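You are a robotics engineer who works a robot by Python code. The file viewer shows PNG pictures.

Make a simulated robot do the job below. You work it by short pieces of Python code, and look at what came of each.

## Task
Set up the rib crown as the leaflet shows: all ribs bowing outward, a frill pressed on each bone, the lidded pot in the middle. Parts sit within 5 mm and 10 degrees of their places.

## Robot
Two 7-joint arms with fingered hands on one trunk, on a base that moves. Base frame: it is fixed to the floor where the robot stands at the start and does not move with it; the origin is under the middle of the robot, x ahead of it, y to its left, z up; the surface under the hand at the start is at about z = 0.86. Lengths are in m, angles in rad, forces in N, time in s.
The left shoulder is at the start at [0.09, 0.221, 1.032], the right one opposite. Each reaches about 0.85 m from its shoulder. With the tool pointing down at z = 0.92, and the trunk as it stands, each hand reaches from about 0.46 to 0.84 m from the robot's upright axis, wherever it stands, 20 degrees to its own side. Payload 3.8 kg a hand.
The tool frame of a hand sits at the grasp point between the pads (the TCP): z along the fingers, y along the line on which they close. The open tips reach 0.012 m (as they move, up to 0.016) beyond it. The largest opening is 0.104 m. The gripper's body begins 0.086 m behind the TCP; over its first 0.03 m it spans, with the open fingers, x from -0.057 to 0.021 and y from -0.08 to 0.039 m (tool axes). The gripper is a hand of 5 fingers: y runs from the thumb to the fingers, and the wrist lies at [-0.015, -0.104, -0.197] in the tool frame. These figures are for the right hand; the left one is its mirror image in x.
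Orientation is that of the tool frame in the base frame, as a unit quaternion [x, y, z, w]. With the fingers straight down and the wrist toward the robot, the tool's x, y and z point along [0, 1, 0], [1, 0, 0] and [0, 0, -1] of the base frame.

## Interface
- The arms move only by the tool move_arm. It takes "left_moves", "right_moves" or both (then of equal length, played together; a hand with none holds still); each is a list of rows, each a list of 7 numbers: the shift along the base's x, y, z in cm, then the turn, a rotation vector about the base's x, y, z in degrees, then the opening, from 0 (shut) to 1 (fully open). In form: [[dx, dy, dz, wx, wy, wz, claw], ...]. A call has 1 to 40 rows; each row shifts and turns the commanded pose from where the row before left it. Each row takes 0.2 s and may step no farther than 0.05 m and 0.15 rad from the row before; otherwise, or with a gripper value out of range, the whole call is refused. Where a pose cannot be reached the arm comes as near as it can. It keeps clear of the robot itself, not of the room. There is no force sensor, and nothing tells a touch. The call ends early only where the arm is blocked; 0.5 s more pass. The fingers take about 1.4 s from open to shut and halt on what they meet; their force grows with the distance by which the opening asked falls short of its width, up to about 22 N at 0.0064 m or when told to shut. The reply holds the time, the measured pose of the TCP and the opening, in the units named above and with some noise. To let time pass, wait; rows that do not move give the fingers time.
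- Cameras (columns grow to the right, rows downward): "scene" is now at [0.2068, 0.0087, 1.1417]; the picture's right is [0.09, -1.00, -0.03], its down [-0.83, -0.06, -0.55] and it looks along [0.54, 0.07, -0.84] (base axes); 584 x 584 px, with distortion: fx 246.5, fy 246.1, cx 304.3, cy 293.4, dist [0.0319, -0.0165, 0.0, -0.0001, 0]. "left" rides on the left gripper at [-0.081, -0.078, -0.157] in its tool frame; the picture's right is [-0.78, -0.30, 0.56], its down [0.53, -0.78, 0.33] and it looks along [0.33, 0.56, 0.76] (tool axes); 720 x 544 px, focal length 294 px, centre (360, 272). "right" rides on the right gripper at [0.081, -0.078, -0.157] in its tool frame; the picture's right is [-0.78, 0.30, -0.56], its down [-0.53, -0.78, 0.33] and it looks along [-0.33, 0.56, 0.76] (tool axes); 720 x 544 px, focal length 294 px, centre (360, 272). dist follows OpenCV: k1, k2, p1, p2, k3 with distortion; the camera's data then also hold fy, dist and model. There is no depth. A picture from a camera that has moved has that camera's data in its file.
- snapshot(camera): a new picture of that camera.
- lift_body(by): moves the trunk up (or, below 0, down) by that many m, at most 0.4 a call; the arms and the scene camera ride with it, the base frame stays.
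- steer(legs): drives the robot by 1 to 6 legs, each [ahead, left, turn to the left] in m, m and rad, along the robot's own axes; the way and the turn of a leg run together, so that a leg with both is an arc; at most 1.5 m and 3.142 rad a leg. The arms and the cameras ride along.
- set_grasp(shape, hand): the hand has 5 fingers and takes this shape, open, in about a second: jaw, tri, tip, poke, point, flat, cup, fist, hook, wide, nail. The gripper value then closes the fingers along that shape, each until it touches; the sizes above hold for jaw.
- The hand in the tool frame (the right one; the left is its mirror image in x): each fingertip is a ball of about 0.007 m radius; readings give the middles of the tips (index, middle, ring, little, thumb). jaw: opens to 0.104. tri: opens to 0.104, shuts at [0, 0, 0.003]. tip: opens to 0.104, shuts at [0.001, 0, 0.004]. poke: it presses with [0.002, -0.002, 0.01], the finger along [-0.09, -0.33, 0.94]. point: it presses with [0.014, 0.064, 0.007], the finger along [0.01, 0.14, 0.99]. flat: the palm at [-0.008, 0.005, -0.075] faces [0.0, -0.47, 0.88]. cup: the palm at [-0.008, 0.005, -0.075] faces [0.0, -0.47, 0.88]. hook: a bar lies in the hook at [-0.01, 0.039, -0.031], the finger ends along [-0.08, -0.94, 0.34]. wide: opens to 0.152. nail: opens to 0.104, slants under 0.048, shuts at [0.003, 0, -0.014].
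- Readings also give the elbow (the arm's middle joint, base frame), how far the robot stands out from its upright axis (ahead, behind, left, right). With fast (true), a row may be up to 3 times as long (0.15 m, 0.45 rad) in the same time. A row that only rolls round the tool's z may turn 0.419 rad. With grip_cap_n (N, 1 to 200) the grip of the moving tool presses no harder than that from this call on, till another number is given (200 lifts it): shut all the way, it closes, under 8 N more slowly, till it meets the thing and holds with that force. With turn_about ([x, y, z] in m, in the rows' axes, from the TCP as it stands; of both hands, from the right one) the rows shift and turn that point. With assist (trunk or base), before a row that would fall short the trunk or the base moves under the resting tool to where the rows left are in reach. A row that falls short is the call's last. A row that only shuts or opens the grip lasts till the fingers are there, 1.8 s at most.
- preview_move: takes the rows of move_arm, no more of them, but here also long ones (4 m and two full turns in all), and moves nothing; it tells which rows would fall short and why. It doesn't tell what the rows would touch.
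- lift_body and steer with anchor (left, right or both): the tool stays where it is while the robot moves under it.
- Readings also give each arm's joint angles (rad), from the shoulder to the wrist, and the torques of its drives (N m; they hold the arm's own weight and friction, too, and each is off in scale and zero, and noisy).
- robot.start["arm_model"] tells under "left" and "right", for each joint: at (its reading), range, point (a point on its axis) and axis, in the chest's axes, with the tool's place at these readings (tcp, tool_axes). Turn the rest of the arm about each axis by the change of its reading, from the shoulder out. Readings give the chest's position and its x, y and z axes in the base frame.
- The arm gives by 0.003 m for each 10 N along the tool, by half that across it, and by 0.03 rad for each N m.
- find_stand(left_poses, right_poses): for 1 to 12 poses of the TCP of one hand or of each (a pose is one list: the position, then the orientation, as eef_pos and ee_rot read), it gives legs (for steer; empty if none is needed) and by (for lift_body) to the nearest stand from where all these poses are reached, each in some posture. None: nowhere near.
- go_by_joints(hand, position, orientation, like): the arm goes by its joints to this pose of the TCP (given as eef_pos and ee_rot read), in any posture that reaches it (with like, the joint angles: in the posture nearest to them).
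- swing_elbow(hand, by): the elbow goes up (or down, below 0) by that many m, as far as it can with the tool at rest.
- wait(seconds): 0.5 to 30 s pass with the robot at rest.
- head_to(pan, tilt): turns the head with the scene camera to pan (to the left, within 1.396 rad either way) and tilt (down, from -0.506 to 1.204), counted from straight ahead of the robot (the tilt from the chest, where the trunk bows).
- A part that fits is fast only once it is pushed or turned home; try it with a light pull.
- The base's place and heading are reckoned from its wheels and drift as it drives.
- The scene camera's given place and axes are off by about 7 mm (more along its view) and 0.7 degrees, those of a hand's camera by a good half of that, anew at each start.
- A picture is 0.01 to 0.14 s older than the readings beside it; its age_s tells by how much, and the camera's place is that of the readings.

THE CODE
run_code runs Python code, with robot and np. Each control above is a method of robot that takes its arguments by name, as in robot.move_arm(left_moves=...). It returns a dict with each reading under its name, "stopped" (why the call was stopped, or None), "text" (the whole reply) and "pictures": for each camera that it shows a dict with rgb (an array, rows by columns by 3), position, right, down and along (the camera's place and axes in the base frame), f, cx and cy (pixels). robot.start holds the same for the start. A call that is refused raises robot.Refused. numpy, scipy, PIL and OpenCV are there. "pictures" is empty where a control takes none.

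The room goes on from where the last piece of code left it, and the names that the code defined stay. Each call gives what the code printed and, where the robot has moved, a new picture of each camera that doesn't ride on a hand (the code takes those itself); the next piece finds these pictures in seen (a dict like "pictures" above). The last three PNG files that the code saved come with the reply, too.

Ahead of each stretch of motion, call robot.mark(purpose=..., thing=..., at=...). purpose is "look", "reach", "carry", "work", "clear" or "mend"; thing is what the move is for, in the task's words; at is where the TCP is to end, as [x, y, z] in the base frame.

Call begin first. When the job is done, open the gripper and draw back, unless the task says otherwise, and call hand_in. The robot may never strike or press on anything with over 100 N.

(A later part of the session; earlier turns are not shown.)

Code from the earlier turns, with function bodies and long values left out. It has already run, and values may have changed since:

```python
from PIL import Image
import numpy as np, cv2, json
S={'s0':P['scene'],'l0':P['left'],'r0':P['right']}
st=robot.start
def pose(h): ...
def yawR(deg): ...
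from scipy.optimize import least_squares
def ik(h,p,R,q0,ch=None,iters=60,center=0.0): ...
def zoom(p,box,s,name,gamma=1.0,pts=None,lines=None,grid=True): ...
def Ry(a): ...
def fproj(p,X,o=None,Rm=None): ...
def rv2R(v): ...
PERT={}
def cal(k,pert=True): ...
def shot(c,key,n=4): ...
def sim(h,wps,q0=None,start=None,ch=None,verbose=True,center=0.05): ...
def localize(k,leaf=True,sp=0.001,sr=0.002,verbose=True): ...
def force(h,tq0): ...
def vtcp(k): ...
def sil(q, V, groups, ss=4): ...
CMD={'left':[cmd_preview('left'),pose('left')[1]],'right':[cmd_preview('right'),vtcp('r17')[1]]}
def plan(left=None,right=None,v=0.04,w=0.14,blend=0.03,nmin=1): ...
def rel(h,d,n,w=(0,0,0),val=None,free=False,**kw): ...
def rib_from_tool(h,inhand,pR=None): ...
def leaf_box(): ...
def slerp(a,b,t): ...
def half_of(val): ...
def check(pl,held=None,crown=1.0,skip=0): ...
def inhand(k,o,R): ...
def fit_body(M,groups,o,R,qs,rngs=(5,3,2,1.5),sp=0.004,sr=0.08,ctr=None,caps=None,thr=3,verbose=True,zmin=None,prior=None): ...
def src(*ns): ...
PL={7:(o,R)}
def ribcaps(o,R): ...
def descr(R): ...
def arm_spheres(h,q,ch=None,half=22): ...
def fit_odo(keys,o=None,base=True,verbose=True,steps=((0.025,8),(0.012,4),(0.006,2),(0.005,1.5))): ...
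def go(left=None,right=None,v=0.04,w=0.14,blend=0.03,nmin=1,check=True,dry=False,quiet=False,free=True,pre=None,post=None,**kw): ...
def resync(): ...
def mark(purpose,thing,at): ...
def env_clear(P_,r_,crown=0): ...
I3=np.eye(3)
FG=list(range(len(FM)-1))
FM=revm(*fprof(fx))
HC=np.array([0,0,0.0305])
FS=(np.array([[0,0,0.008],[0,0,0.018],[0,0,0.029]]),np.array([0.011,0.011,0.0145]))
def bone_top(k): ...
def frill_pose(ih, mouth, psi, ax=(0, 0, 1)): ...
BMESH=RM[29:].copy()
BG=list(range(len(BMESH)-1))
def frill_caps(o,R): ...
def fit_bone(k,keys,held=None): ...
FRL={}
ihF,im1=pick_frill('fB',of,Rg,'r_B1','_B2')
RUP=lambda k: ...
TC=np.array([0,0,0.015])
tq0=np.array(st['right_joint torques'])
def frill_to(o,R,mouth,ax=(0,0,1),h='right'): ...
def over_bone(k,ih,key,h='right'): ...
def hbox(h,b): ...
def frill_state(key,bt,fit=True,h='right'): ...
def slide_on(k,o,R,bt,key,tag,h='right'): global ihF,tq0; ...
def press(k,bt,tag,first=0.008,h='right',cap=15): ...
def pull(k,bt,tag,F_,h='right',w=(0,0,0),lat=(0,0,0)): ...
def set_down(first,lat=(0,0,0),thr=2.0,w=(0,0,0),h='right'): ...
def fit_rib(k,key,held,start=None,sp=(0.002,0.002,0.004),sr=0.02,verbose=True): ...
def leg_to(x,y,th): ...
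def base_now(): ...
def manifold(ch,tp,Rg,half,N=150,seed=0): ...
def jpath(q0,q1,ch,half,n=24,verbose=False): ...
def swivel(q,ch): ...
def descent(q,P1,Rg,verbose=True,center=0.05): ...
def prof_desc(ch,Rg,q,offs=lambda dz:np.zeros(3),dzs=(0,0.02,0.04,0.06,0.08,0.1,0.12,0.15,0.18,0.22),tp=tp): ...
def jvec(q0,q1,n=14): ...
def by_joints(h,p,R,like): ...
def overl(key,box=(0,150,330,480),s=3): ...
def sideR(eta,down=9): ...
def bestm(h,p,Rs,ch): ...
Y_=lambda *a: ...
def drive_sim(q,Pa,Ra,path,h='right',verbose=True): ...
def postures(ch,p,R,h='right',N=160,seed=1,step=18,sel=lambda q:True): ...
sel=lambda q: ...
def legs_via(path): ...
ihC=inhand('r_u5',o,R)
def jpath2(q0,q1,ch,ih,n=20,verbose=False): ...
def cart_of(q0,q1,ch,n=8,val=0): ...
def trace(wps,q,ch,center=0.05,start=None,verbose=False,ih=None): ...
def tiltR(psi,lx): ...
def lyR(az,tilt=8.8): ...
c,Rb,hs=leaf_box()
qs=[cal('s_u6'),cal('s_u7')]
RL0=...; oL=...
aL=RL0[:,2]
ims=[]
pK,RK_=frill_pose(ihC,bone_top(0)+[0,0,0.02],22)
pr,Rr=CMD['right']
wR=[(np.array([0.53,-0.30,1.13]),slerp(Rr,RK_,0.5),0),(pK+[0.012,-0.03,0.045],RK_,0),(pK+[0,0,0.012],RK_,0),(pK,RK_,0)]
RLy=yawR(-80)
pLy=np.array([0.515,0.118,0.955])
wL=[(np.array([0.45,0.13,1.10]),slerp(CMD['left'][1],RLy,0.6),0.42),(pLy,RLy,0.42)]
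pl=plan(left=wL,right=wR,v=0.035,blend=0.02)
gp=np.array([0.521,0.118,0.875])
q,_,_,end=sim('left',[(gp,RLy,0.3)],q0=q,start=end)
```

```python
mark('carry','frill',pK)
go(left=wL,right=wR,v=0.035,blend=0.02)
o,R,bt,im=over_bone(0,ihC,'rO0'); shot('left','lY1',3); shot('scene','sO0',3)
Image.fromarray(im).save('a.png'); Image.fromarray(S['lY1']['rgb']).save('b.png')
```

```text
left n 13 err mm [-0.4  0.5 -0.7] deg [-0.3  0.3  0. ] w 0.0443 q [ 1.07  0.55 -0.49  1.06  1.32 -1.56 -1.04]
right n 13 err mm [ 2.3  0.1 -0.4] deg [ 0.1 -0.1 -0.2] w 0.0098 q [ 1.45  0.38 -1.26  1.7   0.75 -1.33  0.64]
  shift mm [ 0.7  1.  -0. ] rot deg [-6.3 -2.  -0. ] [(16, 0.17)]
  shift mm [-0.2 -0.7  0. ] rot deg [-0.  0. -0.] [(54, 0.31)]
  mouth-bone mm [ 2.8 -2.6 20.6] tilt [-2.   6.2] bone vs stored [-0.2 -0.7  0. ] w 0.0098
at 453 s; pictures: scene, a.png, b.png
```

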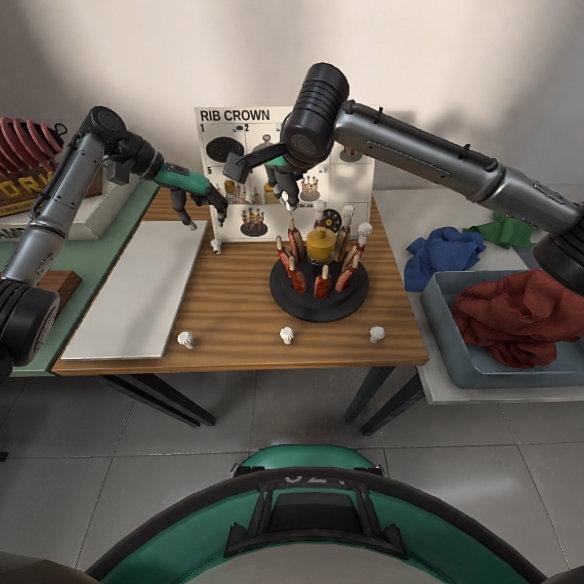

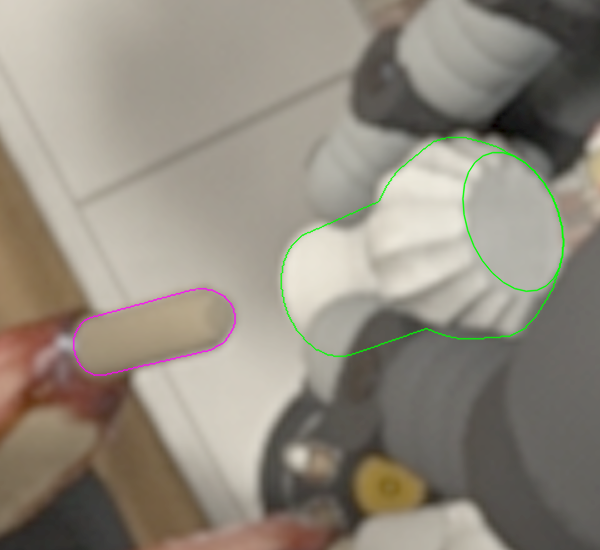

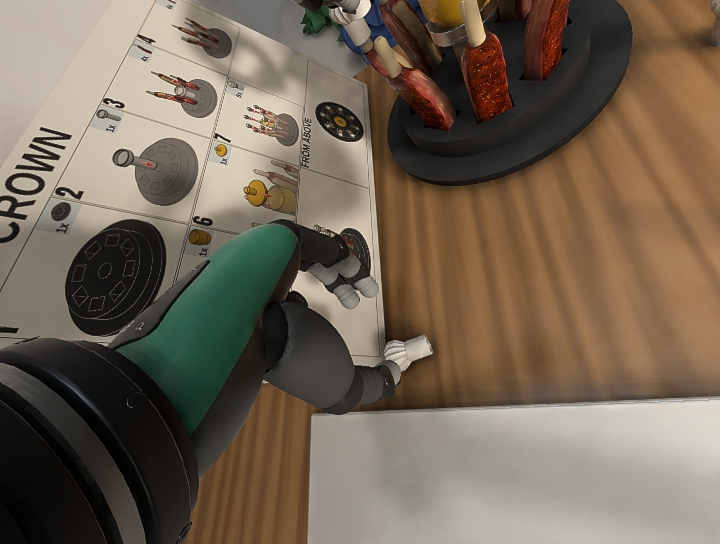

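```python
localize('sO0'); localize('lY1')
qs=[cal('rO0'),cal('sO0'),cal('lY1')]
o2,R2=fit_body(FM,FG,o,R,qs,sp=0.002,sr=np.array([0.08,0.08,0.001]),ctr=HC,rngs=(3,2,1.5,1.5))
ob_,Rb_=fit_bone(0,['rO0','sO0'],(o2,R2)); bt=ob_+Rb_@[0.0217,0,0.1287]
print(((o2-bt)*1000).round(1),np.degrees(R2[:2,2]).round(1),inhand('rO0',o2,R2)[0]*1000,inhand('rO0',o2,R2)[1][:,2])
def fpanel(keys,o,R,bone=None,rad=0.04,size=450,c=None):
    ims=[]
    for key in keys:
        q=cal(key); c_=o if c is None else c; uv=fproj(q,c_); hw=int(rad*q['f']/((c_-q['position'])@q['along'])); x0,y0=int(uv[0]-hw),int(uv[1]-hw)
        V=FM@R.T+o; L_=sil(q,V,FG)[3]+[fproj(q,np.vstack([V[-1],V[-1,:1]]))]
        if bone is not None: L_+=[(c2,(255,0,255)) for c2 in sil(q,BMESH@bone[1].T+bone[0],BG)[3]]
        ims.append(cv2.resize(zoom(q,(x0,y0,x0+2*hw,y0+2*hw),size/(2*hw),None,0.7,grid=False,lines=L_),(size,size)))
    return np.hstack(ims)
Image.fromarray(fpanel(['rO0','sO0','lY1'],o2,R2,(ob_,Rb_))).save('a.png')
```

```text
sO0 leaf 17 base 47 med 0.1 [-0.2 -0.6 -0.2 -0.8  0.1 -0.6]
lY1 leaf 22 base 64 med 0.16 [-1.1 -1.3 -0.3  1.3 -0.8  0.2]
  shift mm [-0.6  0.6  0.4] rot deg [-1.5  1.4 -0. ] [(18, 0.32), (0, None), (6, 0.28)]
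  shift mm [-0.2 -0.7  0. ] rot deg [-0.  0. -0.] [(55, 0.31), (24, 0.29)]
[ 1.5 -2.8 21.1] [-0.7  7.7] [-1.54032358  0.87185416 22.63078349] [-0.08619083  0.16594745 -0.98236072]
at 453 s; pictures: a.png
```

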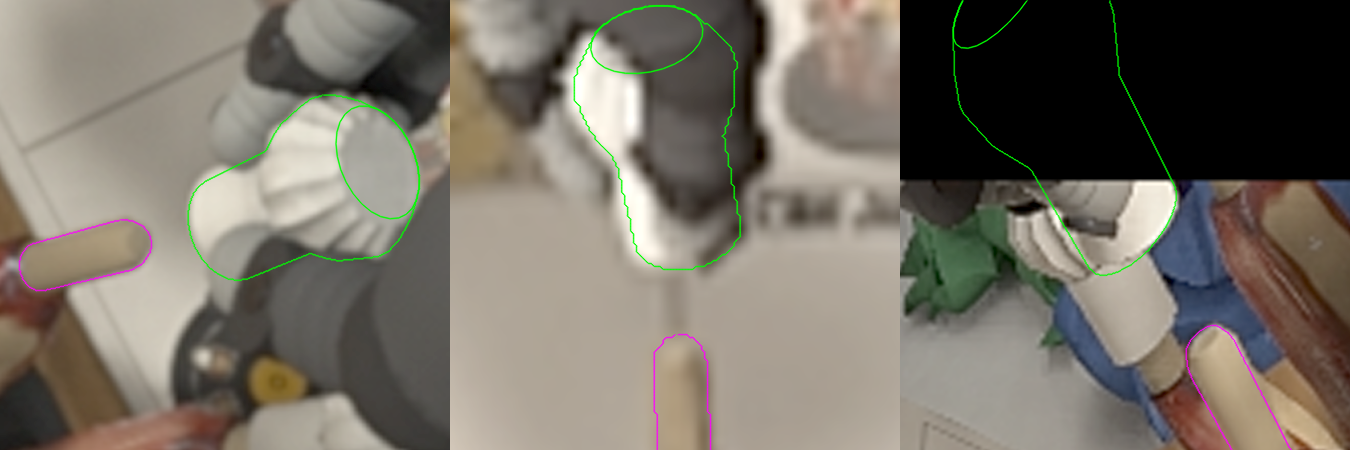

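```python
o=o2+[0,0.0008,0]; R=rv2R([0.015,0,0])@R2
tqA=np.array(st['right_joint torques'])
o,R,err=slide_on(0,o,R,bt,'rO0','S0'); print(force('right',tqA).round(1))
shot('left','lS0',2); localize('lS0',verbose=False); shot('scene','sS0',2); localize('sS0',verbose=False)
Image.fromarray(fpanel(['rS0','sS0','lS0'],o,R,(ob_,Rb_))).save('a.png')
```

```text
err [0.5 0.3 1.8]
  mouth-bone [ -0.7  -0.1 -10.7]  fitted [ -0.4  -1.1 -10.5][-0.6  0.8] w 0.0098
[ 1.4  0.1 -0.3]
at 455 s; pictures: scene, a.png
```

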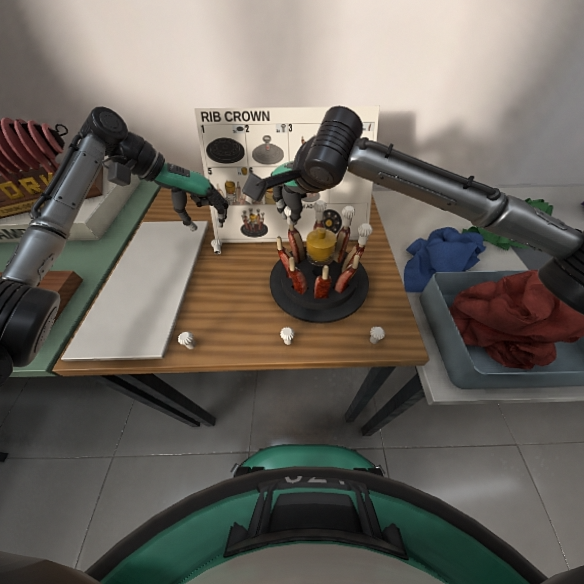

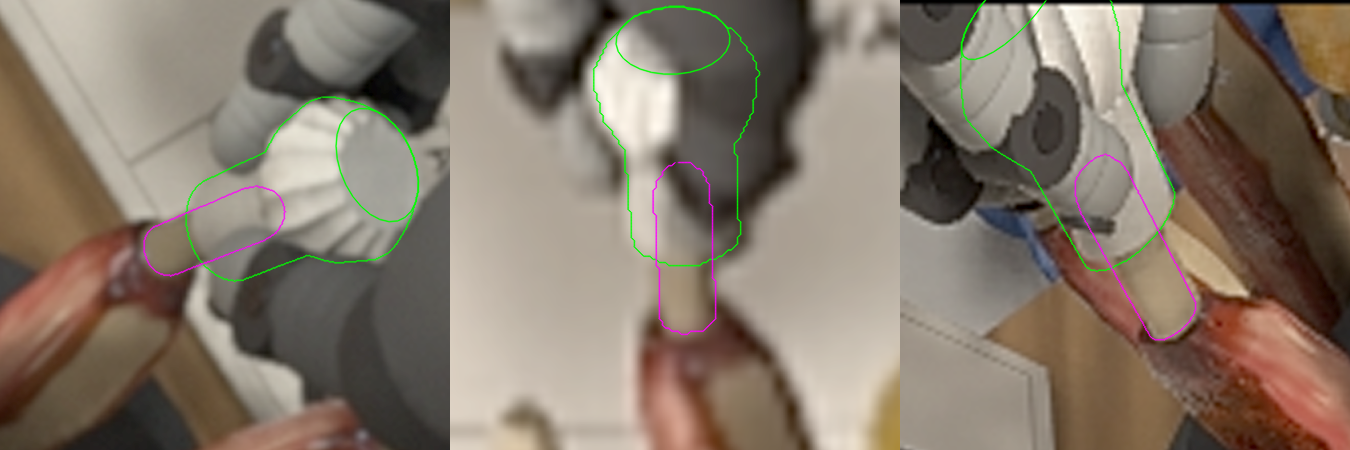

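```python
def witness(keys,c_,rad=0.045,size=600):
    ims=[]
    q0=cal(keys[0]); uv=fproj(q0,c_); hw=int(rad*q0['f']/((c_-q0['position'])@q0['along'])); x0,y0=int(uv[0]-hw),int(uv[1]-hw)
    for key in keys:
        im=cv2.resize(zoom(cal(key),(x0,y0,x0+2*hw,y0+2*hw),size/(2*hw),None,0.7,grid=False),(size,size))
        for a in range(50,size,100):
            for b in range(50,size,100): cv2.drawMarker(im,(a,b),(0,255,255),cv2.MARKER_CROSS,8)
        ims.append(im)
    return np.hstack(ims)
F_=press(0,bt,'S0',first=0.009); shot('left','lS0p',2)
if F_[2]>10:
    pull(0,bt,'S0',F_); shot('left','lS0u',2)
    Image.fromarray(witness(['lS0','lS0p','lS0u'],bt+[-0.003,0,-0.03],size=500)).save('b.png')
```

```text
right moved mm [-0.5 -0.1 -9.8] deg [0. 0. 0.] w 0.0095 None
  force [-1.1 -0.   3.2]
right moved mm [-0.   0.6 -1.5] deg [0.2 0.3 0.1] w 0.0095 None
  force [1.4 0.8 4.9]
right moved mm [-0.1 -0.2 -1.8] deg [ 0.1 -0.3  0. ] w 0.0096 None
  force [ 0.3 -0.3 10.2]
right moved mm [-0.2  0.1 -0.4] deg [ 0.  -0.2 -0.1] w 0.0099 None
  force [ 0.4 -0.1 11.9]
  mouth-bone [ -1.5   1.3 -22.3]  fitted [ -4.2   0.1 -22.2][ 1.3 -0.2] w 0.0099
right moved mm [-1.2 -1.4  5.6] deg [-0.2  0.6  0. ] w 0.0094 None
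  force [-0.2 -0.  -0.7]
  mouth-bone [ -2.4   0.3 -18.6]  fitted [ -1.9   0.4 -17.7][0.2 0.1] w 0.0094
at 459 s; pictures: scene, a.png, b.png
```

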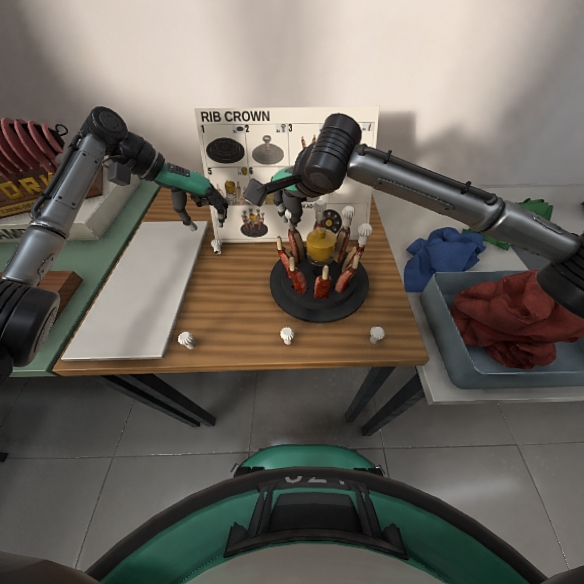

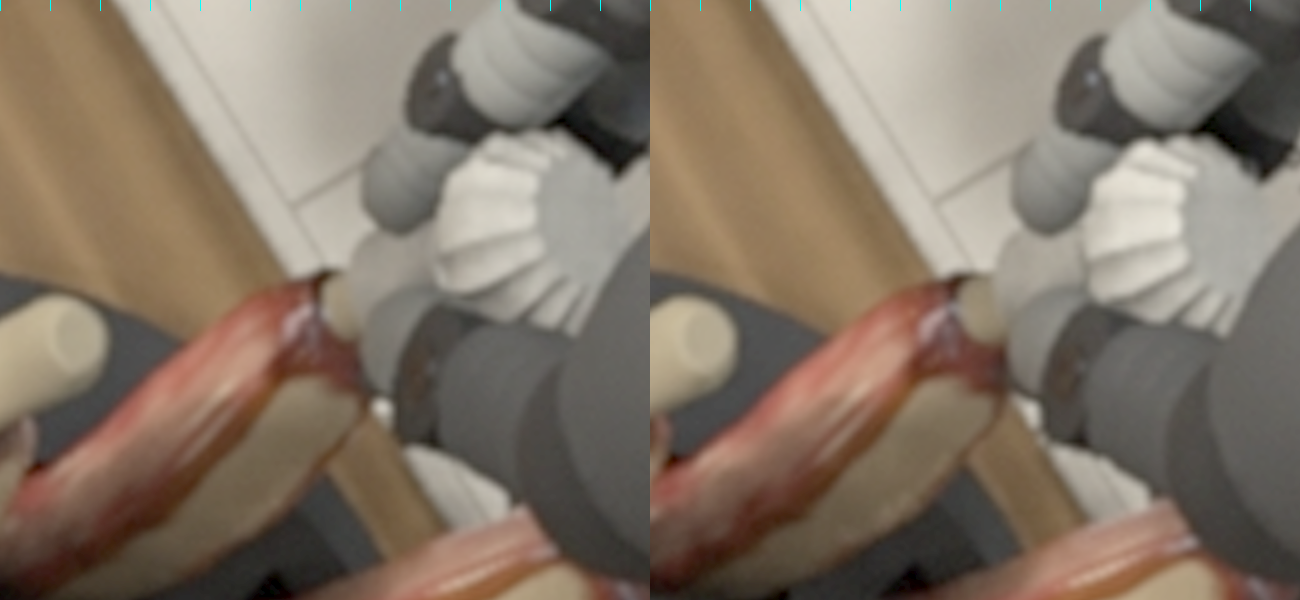

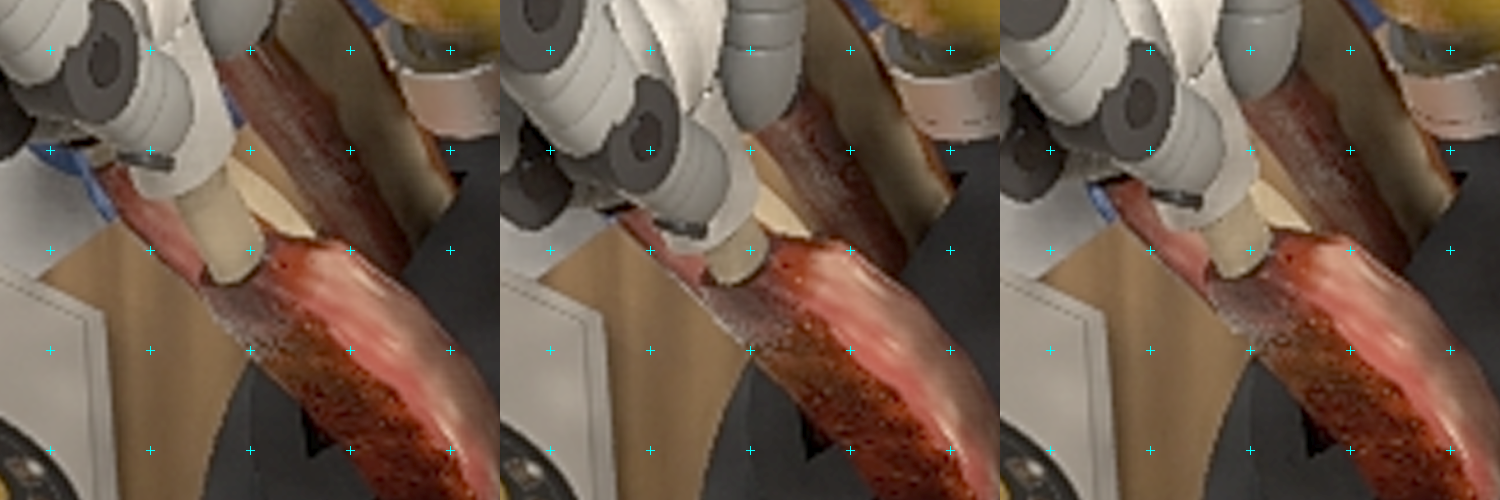

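```python
mark('work','frill (light pull)',pose('right')[0]+[0,0,0.004])
rel('right',[0.0015,0,0.004],2); print(force('right',tq0).round(1)); shot('left','lS0v',2); frill_state('rS0v',bt)
Image.fromarray(witness(['lS0p','lS0u','lS0v'],bt+[-0.003,0,-0.03],size=500)).save('b.png')
```

```text
right moved mm [1.8 0.6 2.9] deg [0. 0. 0.] w 0.0094 None
[-0.9 -0.5 -0.4]
  mouth-bone [ -0.8   0.3 -14.5]  fitted [ -0.1  -0.2 -13.6][-0.1  0.5] w 0.0094
at 460 s; pictures: scene, b.png
```

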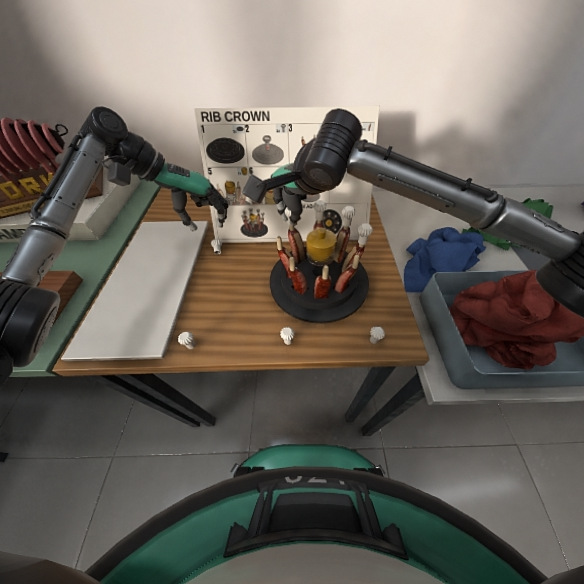

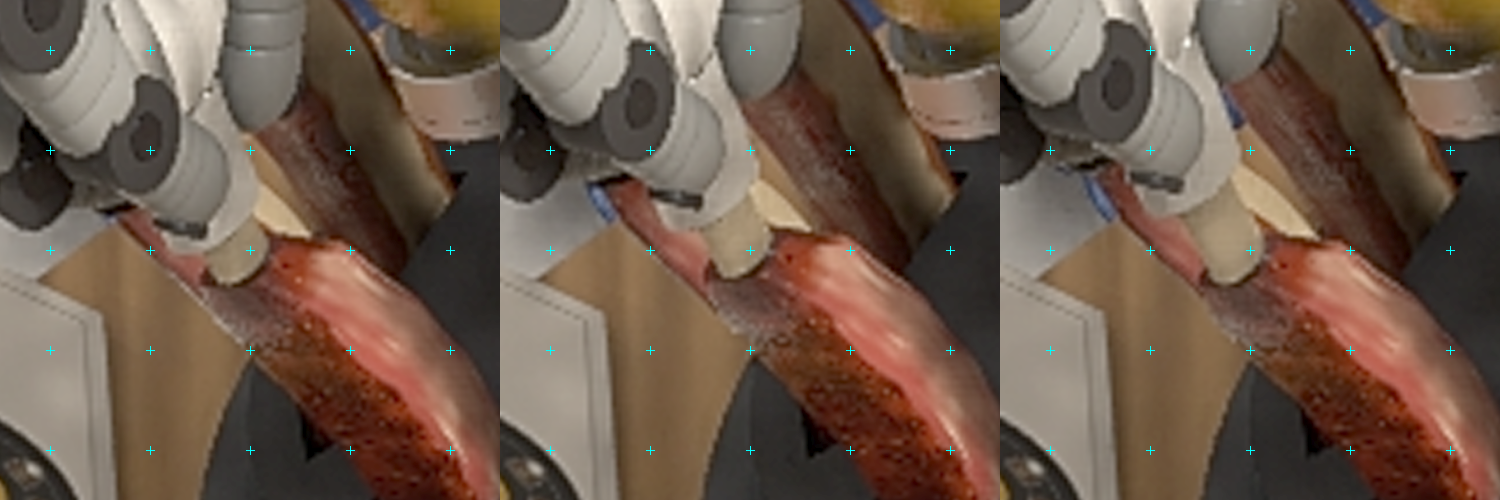

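```python
for k_ in ('lS0p','lS0u','lS0v'): PERT[k_]=PERT['lS0']
localize('l_u7',verbose=False); localize('s_u7',verbose=False); localize('s_u6',verbose=False)
rows=[]
for k in (7,6,5):
    keys=['s_u7','l_u7','lY1','s_u6']; qs=[cal(x) for x in keys]
    cp=[c for j in PL if j!=k for c in ribcaps(*PL[j])]+[c for j in FRL if j!=k for c in frill_caps(*FRL[j])]
    out=[]
    for dz in (0,-0.005):
        o_f,R_f=FRL[k]; o_f,R_f=fit_body(FM,FG,o_f+[0,0,dz],R_f,qs,sp=0.003,sr=np.array([0.02,0.02,0.001]),ctr=HC,rngs=(3,2,1.5,1.5),verbose=False); out.append(((o_f-bone_top(k))*1000).round(1))
    print(k,out); rows.append(fpanel(keys,o_f,R_f,PL[k],rad=0.03,size=330,c=o_f+[0,0,0.008]))
Image.fromarray(np.vstack(rows)).save('a.png')
```

```text
7 [array([ -0.7,   1.4, -17.4]), array([ -0.7,   2.8, -17.5])]
6 [array([  0.3,   0.9, -17.3]), array([  4.1,   0.6, -20.6])]
5 [array([  0.7,   1.3, -16.7]), array([  0.4,   1.2, -16.7])]
at 460 s; pictures: a.png
```

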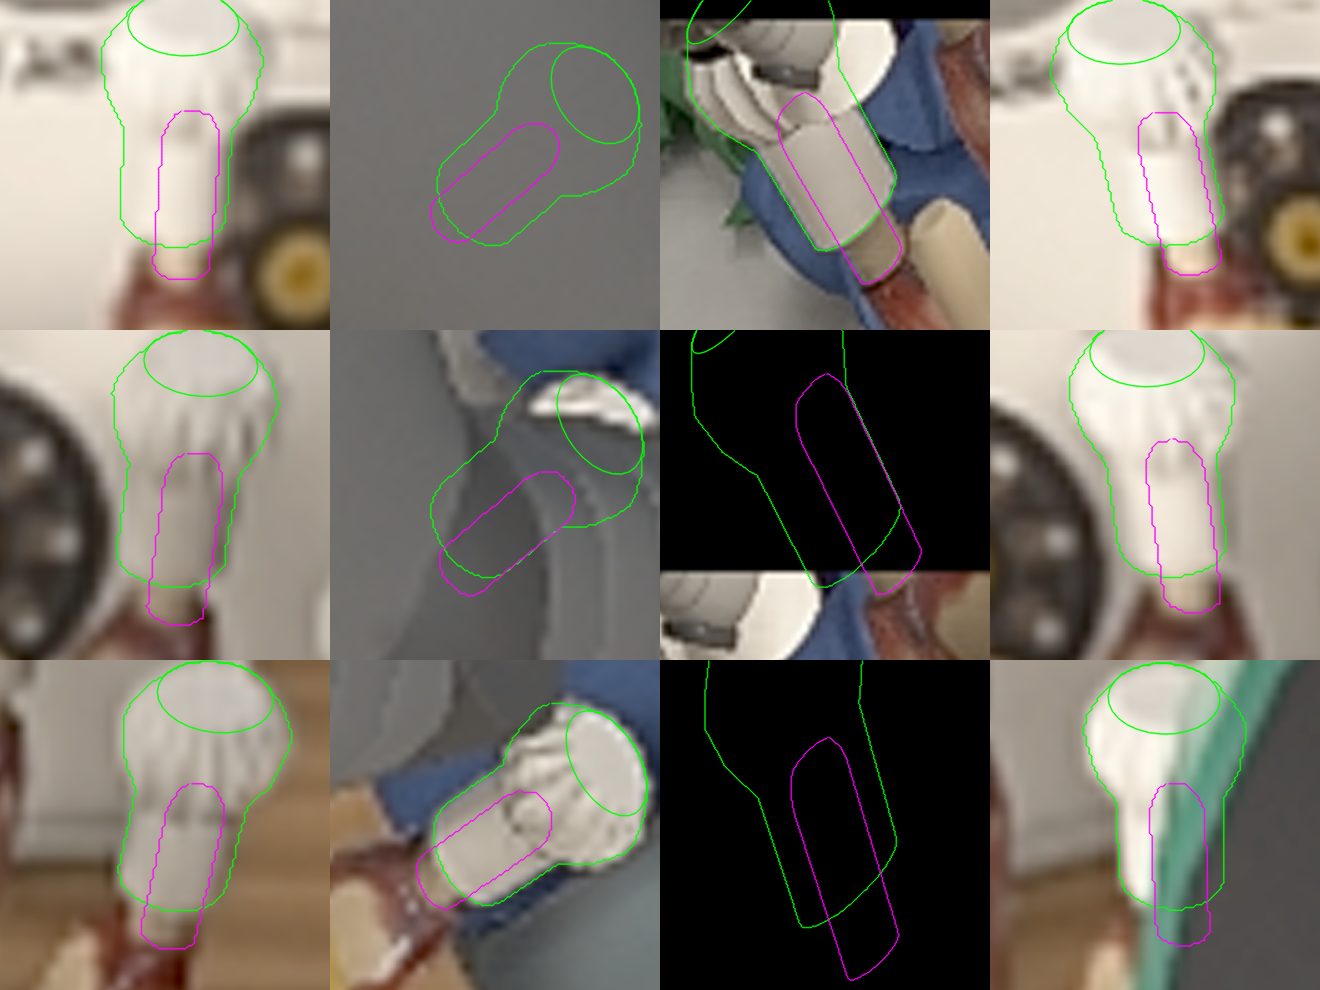

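```python
ims=[]
for key,d in (('lS0',0.0107),('lS0p',0.0174),('lS0u',0.0174),('lS0v',0.0107)):
    ims.append(fpanel([key],bt-[0,0,d],I3,(ob_,Rb_),rad=0.025,size=600,c=bt-[0,0,0.012]))
Image.fromarray(np.vstack([np.hstack(ims[:2]),np.hstack(ims[2:])])).save('a.png')
```

```text
at 460 s; pictures: a.png
```

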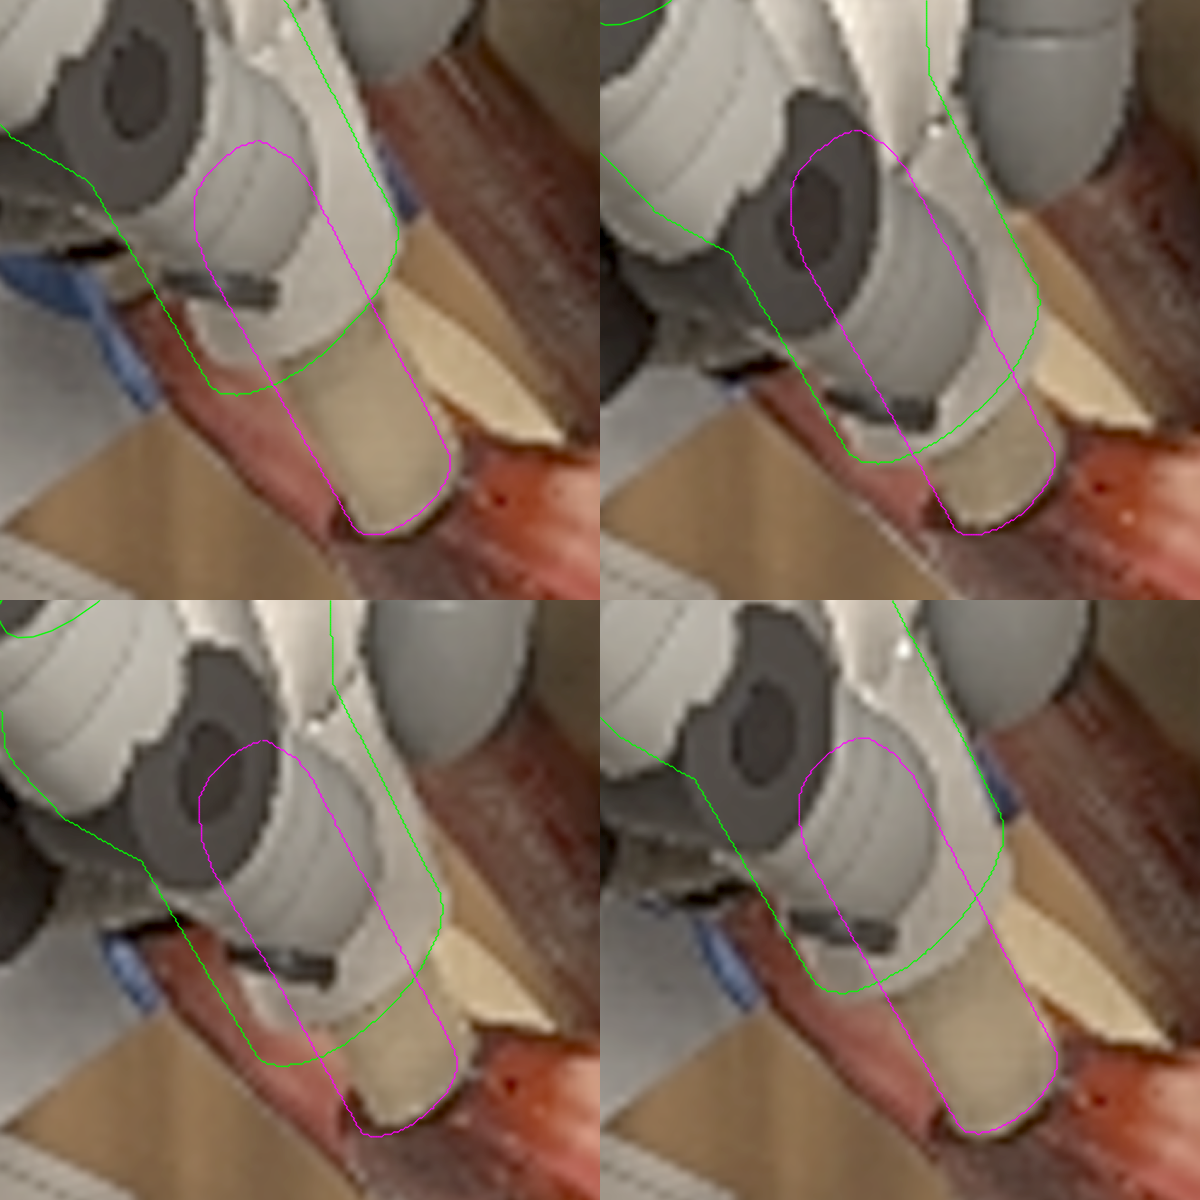

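```python
for c_,k_ in (('left','lS0w'),('right','rS0w'),('scene','sS0w')): shot(c_,k_,6); localize(k_,verbose=False)
o,R=rib_from_tool('right',ihF,vtcp('rS0w'))
print(FM[:,0,:].round(4)[:,[0,2]].tolist())
BX={}
ims=[]
for key in ('rS0w','lS0w','sS0w'):
    q=cal(key); c_=o+[0,0,0.016]; uv=fproj(q,c_); hw=int(0.028*q['f']/((c_-q['position'])@q['along'])*(1.25 if key[0]=='l' else 1)); x0,y0=int(uv[0]-hw),max(0,int(uv[1]-hw)); BX[key]=(x0,y0,2*hw)
    im=cv2.resize(zoom(q,(x0,y0,x0+2*hw,y0+2*hw),660/(2*hw),None,0.9,grid=False),(660,660)); ims.append(im)
print(BX); Image.fromarray(np.hstack(ims[:2])).save('a.png'); Image.fromarray(ims[2]).save('b.png')
```

```text
[[0.0093, 0.0], [0.0093, 0.0064], [0.0093, 0.0127], [0.0093, 0.0191], [0.0098, 0.0192], [0.0125, 0.0248], [0.0136, 0.0304], [0.0118, 0.0337], [0.0092, 0.037]]
{'rS0w': (320, 287, 80), 'lS0w': (329, 0, 94), 'sS0w': (277, 204, 26)}
at 460 s; pictures: a.png, b.png
```

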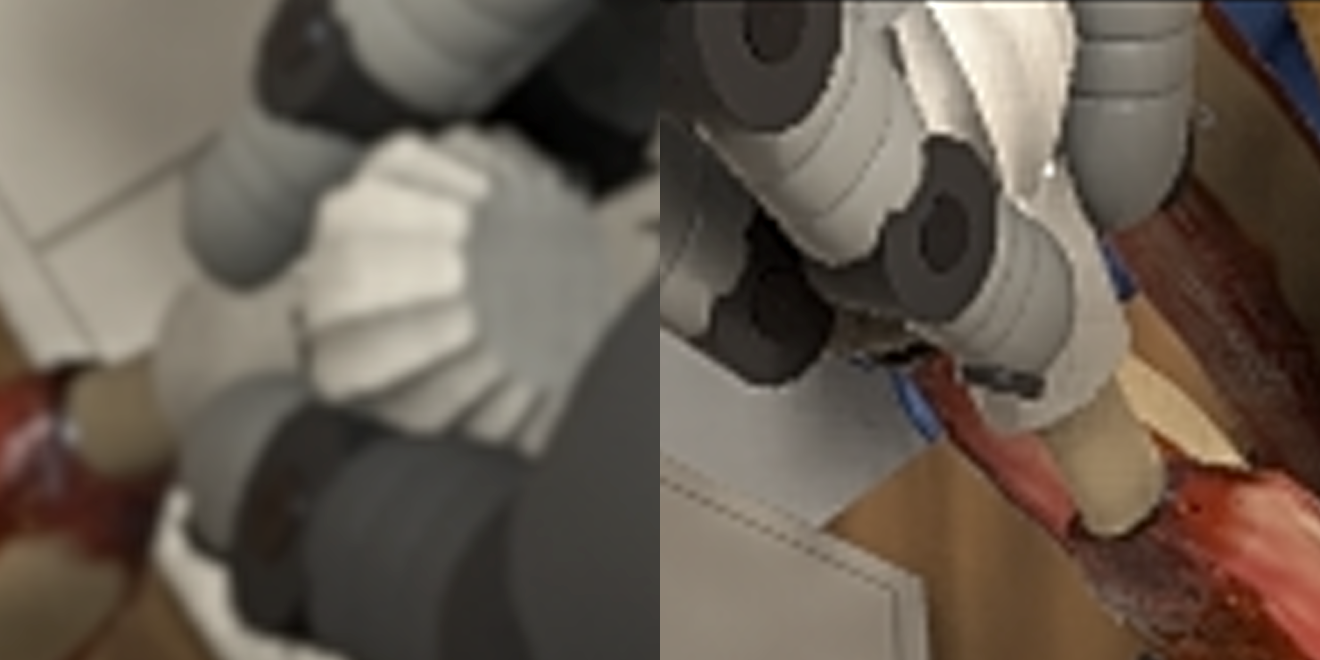

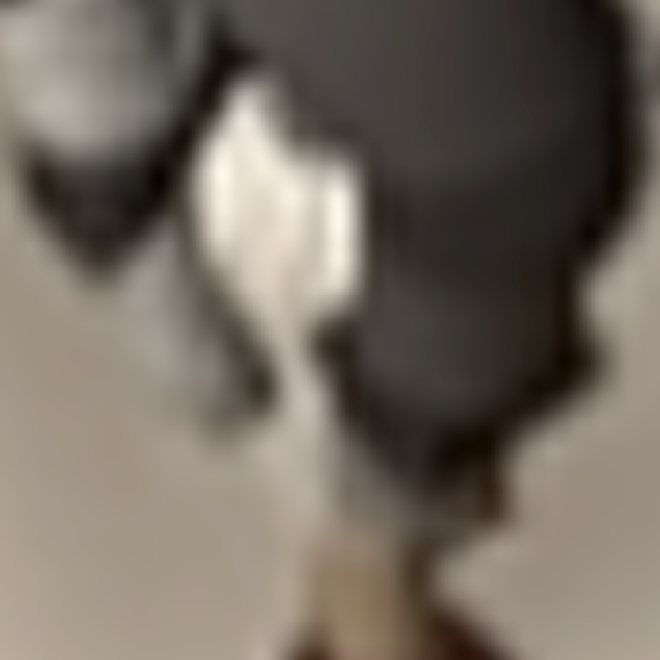

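```python
def ring(r_,z_,n=72): a=np.linspace(0,2*np.pi,n+1); return np.c_[r_*np.cos(a),r_*np.sin(a),np.full(n+1,z_)]
def dpoly(U,C):
    A=C[:-1]; D=C[1:]-A; t=np.clip(((U[:,None]-A)*D).sum(2)/np.maximum((D*D).sum(1),1e-12),0,1); return np.linalg.norm(U[:,None]-A-t[...,None]*D,axis=2).min(1)
def fit_picks(o,R,obs,sp=0.003,sr=0.15):
    def T(x): Rn=rv2R([x[3],x[4],0])@R; return o+R@TC+x[:3]-Rn@TC,Rn
    def F(x,parts=False):
        oo,RR=T(x); out=[]
        for key,kind,U in obs:
            q=cal(key)
            if kind=='sil': out.append(np.min([dpoly(U,np.vstack([c,c[:1]])) for c in sil(q,FM@RR.T+oo,FG)[3]],axis=0))
            elif kind=='side':
                a=RR[:,2]; v=q['position']-oo; v-=a*(v@a); d=np.linalg.norm(v); v/=d; w=np.cross(a,v); s=0.0093/d
                out.append(np.min([dpoly(U,fproj(q,oo+0.0093*(v*s+sg*w*np.sqrt(1-s*s))+np.outer([-0.005,0.025],a))) for sg in (1,-1)],axis=0))
            else: out.append(dpoly(U,fproj(q,ring(*kind)@RR.T+oo)))
        return out if parts else np.r_[np.concatenate(out)/0.5,x[:3]/sp,x[3:]/sr]
    f=least_squares(F,np.zeros(5),x_scale=[1e-3]*3+[0.03]*2,loss='soft_l1'); sd=np.sqrt(np.diag(np.linalg.inv(f.jac.T@f.jac)))
    print('  shift',(f.x[:3]*1000).round(1),'rot',np.degrees(f.x[3:]).round(1),'sd',(sd[:3]*1000).round(1),np.degrees(sd[3:]).round(1),[round(float(a.mean()),2) for a in F(f.x,True)]); return T(f.x)
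def px(key,pts,size=660): x0,y0,w=BX[key]; return (np.array(pts,float)+0.5)*w/size+[x0-0.5,y0-0.5]
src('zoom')
obs=[('rS0w',(0.0092,0.037),px('rS0w',[(487,198),(470,225),(466,270),(472,315),(485,345),(515,375),(545,385),(540,172),(580,200),(603,250),(607,300)])),
('rS0w',(0.0093,0),px('rS0w',[(185,285),(163,320),(155,360),(160,400),(175,435)])),
('lS0w',(0.0093,0),px('lS0w',[(318,408),(340,432),(380,428),(425,403),(455,375),(468,345)])),
('lS0w','side',px('lS0w',[(463,320),(445,260),(425,215),(405,165)])),
('sS0w','side',px('sS0w',[(272,400),(275,450)]))]
o2,R2=fit_picks(o,R,obs); print(((o2-bt)*1000).round(1),np.degrees(R2[:2,2]).round(1),inhand('rS0w',o2,R2)[0]*1000,inhand('rS0w',o2,R2)[1][:,2])
Image.fromarray(fpanel(['rS0w','lS0w','sS0w'],o2,R2,(ob_,Rb_),rad=0.03,size=500,c=o2+[0,0,0.014])).save('a.png')
```

```text
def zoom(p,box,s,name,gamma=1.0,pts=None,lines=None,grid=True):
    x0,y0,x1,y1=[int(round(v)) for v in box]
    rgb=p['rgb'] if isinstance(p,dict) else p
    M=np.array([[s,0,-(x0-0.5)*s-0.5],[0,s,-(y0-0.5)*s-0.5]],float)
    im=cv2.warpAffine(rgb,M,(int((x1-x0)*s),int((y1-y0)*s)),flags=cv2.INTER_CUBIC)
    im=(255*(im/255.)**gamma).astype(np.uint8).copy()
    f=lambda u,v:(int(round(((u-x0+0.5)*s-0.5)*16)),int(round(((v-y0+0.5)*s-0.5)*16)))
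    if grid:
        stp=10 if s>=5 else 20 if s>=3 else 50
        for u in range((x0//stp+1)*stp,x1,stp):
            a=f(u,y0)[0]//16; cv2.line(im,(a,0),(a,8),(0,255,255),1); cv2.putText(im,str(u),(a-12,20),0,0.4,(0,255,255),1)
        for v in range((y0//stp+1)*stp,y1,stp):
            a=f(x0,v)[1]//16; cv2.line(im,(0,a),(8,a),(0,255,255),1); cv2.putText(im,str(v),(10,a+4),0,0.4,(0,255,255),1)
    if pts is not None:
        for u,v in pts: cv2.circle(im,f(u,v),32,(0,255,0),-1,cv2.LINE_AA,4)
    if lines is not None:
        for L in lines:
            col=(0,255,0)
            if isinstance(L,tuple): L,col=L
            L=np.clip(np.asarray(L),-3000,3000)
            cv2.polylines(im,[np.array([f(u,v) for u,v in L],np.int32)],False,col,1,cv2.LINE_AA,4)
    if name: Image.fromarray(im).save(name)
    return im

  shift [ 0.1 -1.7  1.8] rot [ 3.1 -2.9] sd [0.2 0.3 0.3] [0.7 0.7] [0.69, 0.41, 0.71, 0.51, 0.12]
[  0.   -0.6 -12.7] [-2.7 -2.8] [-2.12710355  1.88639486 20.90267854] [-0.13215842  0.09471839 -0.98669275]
at 460 s; pictures: a.png
```

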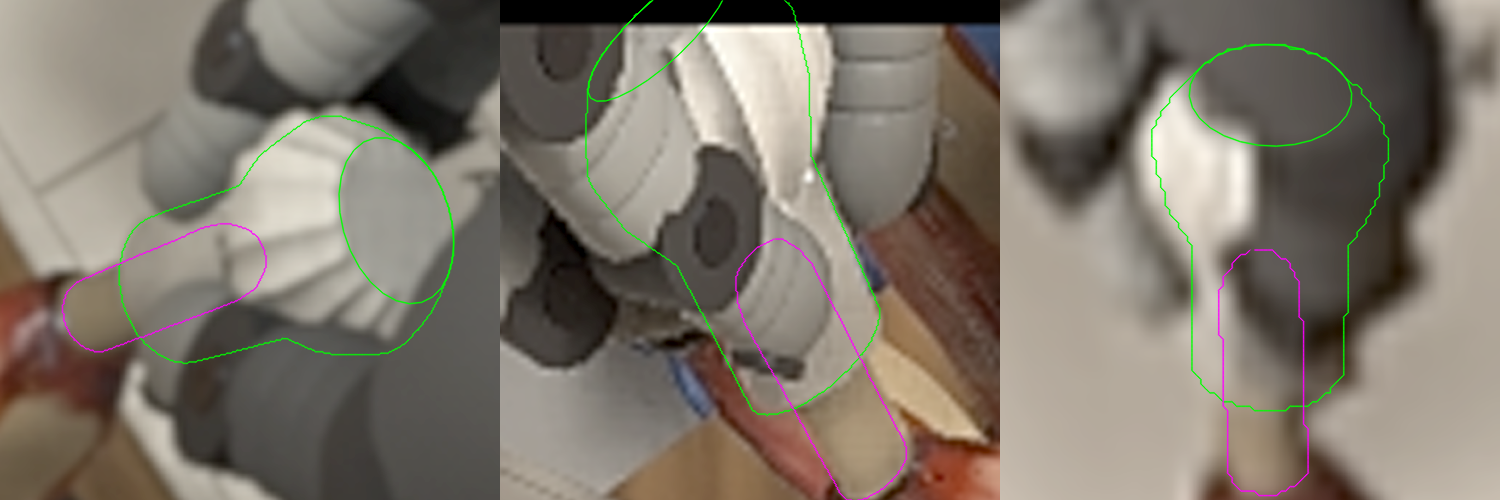

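```python
R2=rv2R([0,-0.02,0])@R2; o,R=o2,R2; ihF=inhand('rS0w',o,R)
mark('mend','frill (lift clear and press again)',pose('right')[0]+[0,0,0.025])
p0,Rc=CMD['right']
wp=[(p0+[0,0,0.014],Rc,0),(*frill_to(o,R,bt+[0,0,0.014]),0)]
go(right=wp,v=0.008,w=0.05,blend=0.003,free=False,check=False)
for c_,k_ in (('left','lS0x'),('right','rS0x'),('scene','sS0x')): shot(c_,k_,4); localize(k_,verbose=False)
o,R=rib_from_tool('right',ihF,vtcp('rS0x')); print(((o-bt)*1000).round(1),np.degrees(R[:2,2]).round(1))
Image.fromarray(fpanel(['rS0x','lS0x','sS0x'],o,R,(ob_,Rb_),rad=0.035,size=500,c=o+[0,0,0.004])).save('a.png')
```

```text
right n 5 err mm [-0.3 -0.2  0.6] deg [ 0.1 -0.2  0. ] w 0.0093 q [ 1.42  0.38 -1.23  1.65  0.84 -1.31  0.62]
[ 0.9 -0.1 14.3] [-0.4 -0.4]
at 461 s; pictures: scene, a.png
```

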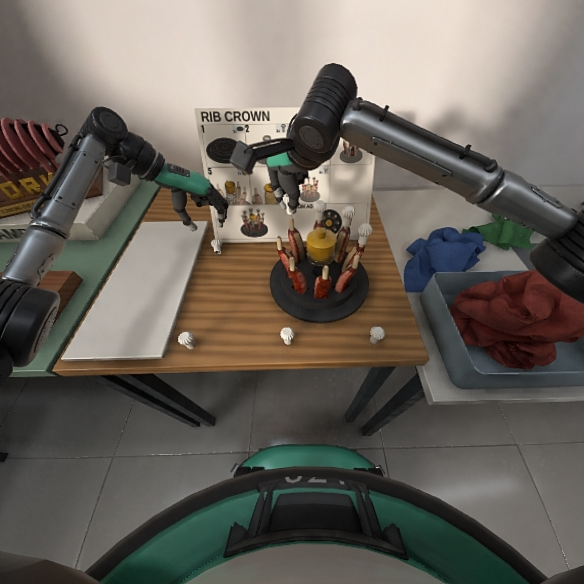

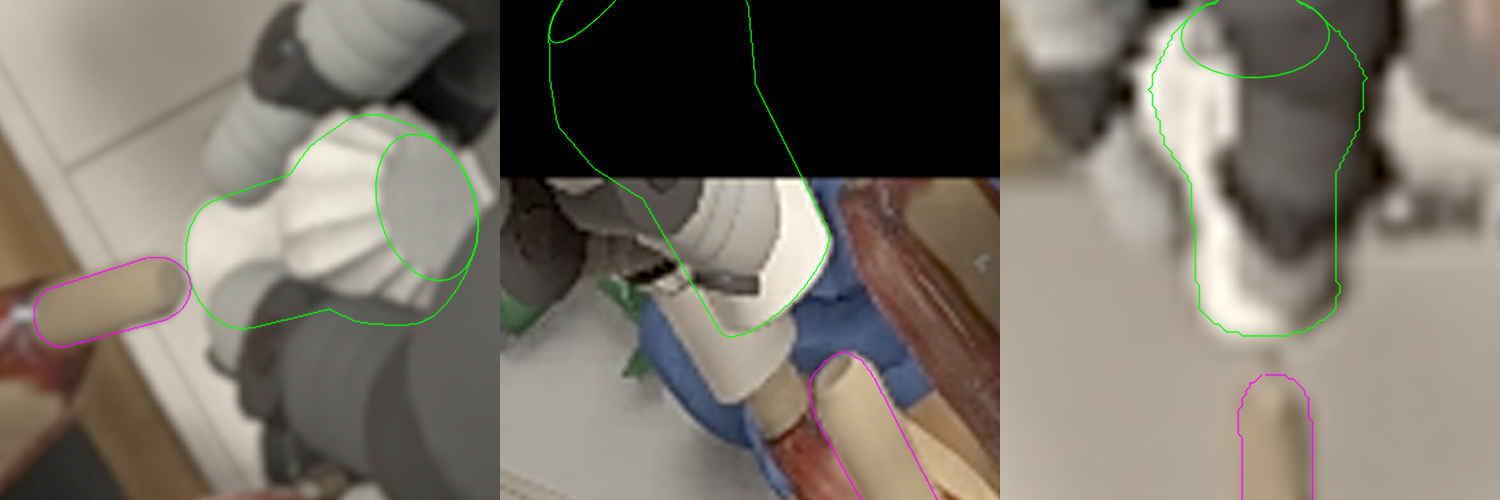

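```python
def press(k,bt,tag,first=0.008,h='right',cap=15,Fz=15):
    rel(h,[0,0,-first],2,grip_cap_n=cap); F_=force(h,tq0); print('  force',F_.round(1)); tot=first
    for i in range(4):
        if F_[2]>Fz-2: break
        d=float(np.clip((Fz-F_[2])/2000,0.0015,0.005)); rel(h,[0,0,-d],1); tot+=d; F_=force(h,tq0); print('  force',F_.round(1))
    frill_state(h[0]+tag+'p',bt,h=h); return F_
o,R,err=slide_on(0,o,R,bt,'rS0x','T0')
F_=press(0,bt,'T0',first=0.012); shot('left','lT0p',2); PERT['lT0p']=PERT['lS0x']
Image.fromarray(np.hstack([fpanel([k_],bt-[0,0,0.0174],I3,(ob_,Rb_),rad=0.025,size=600,c=bt-[0,0,0.012]) for k_ in ('lS0p','lT0p')])).save('b.png')
```

```text
err [ 1.1  0.1 -1.3]
  mouth-bone [  0.5   0.1 -12.2]  fitted [  1.5   1.  -12. ][-0.3  0.2] w 0.0093
right moved mm [-1.8  0.2 -6.8] deg [-0.  -0.3  0. ] w 0.0094 None
  force [1.6 0.1 4.5]
right moved mm [ 1.5  2.3 -0.4] deg [ 0.2 -0.3 -0.1] w 0.0096 None
  force [ 1.9 -0.1 10.8]
right moved mm [ 0.  -0.2 -0.8] deg [ 0.  -0.2  0.1] w 0.01 None
  force [ 2.6  0.6 13.3]
  mouth-bone [  1.1   2.1 -20.8]  fitted [  0.7   2.2 -21.4][-0.4 -0. ] w 0.01
at 464 s; pictures: scene, b.png
```

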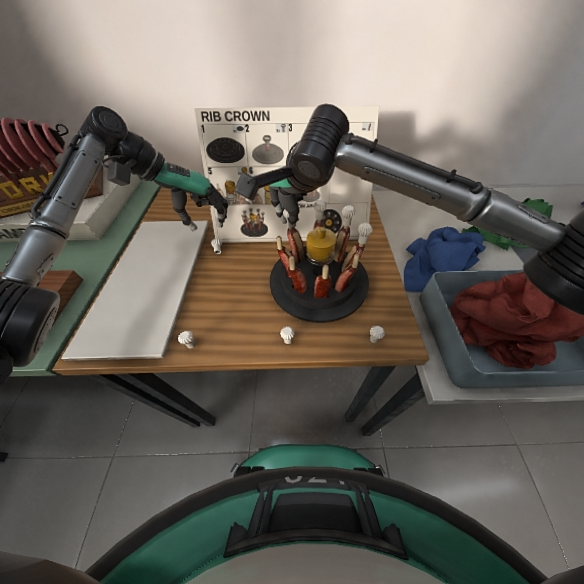

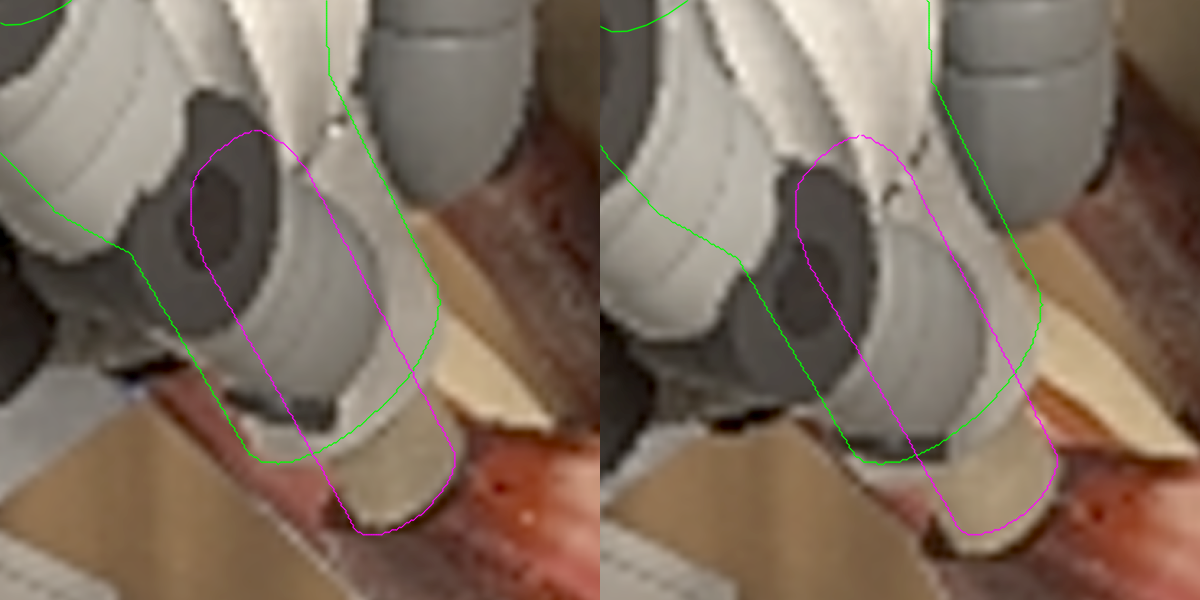

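```python
def pull(k,bt,tag,F_,h='right',w=(0,0,0),lat=(0,0,0),extra=0.009):
    mark('work','frill (light pull)',pose(h)[0]+[0,0,0.007])
    rel(h,np.array(lat)+[0,0,F_[2]/2200+extra],3,w=w); print('  force',force(h,tq0).round(1))
    frill_state(h[0]+tag+'u',bt,h=h)
    ims=[zoom(S[h[0]+tag+x],hbox(h,(270,275,400,395)),5,None,0.6,grid=False) for x in 'pu']
    for im in ims:
        for t in range(0,650,50): cv2.line(im,(t,0),(t,10),(0,255,255))
    Image.fromarray(np.hstack(ims)).save('a.png')
pull(0,bt,'T0',F_); shot('left','lT0u',2)
Image.fromarray(witness(['lS0','lT0p','lT0u'],bt+[-0.003,0,-0.03],size=500)).save('b.png')
```

```text
right moved mm [ 0.  -2.1  6. ] deg [-0.1  0.8 -0.1] w 0.0094 None
  force [ 0.4 -0.3 -1.6]
  mouth-bone [ -0.4   0.2 -15.6]  fitted [  0.3   1.4 -15.1][ 0.8 -0.2] w 0.0094
at 465 s; pictures: scene, a.png, b.png
```

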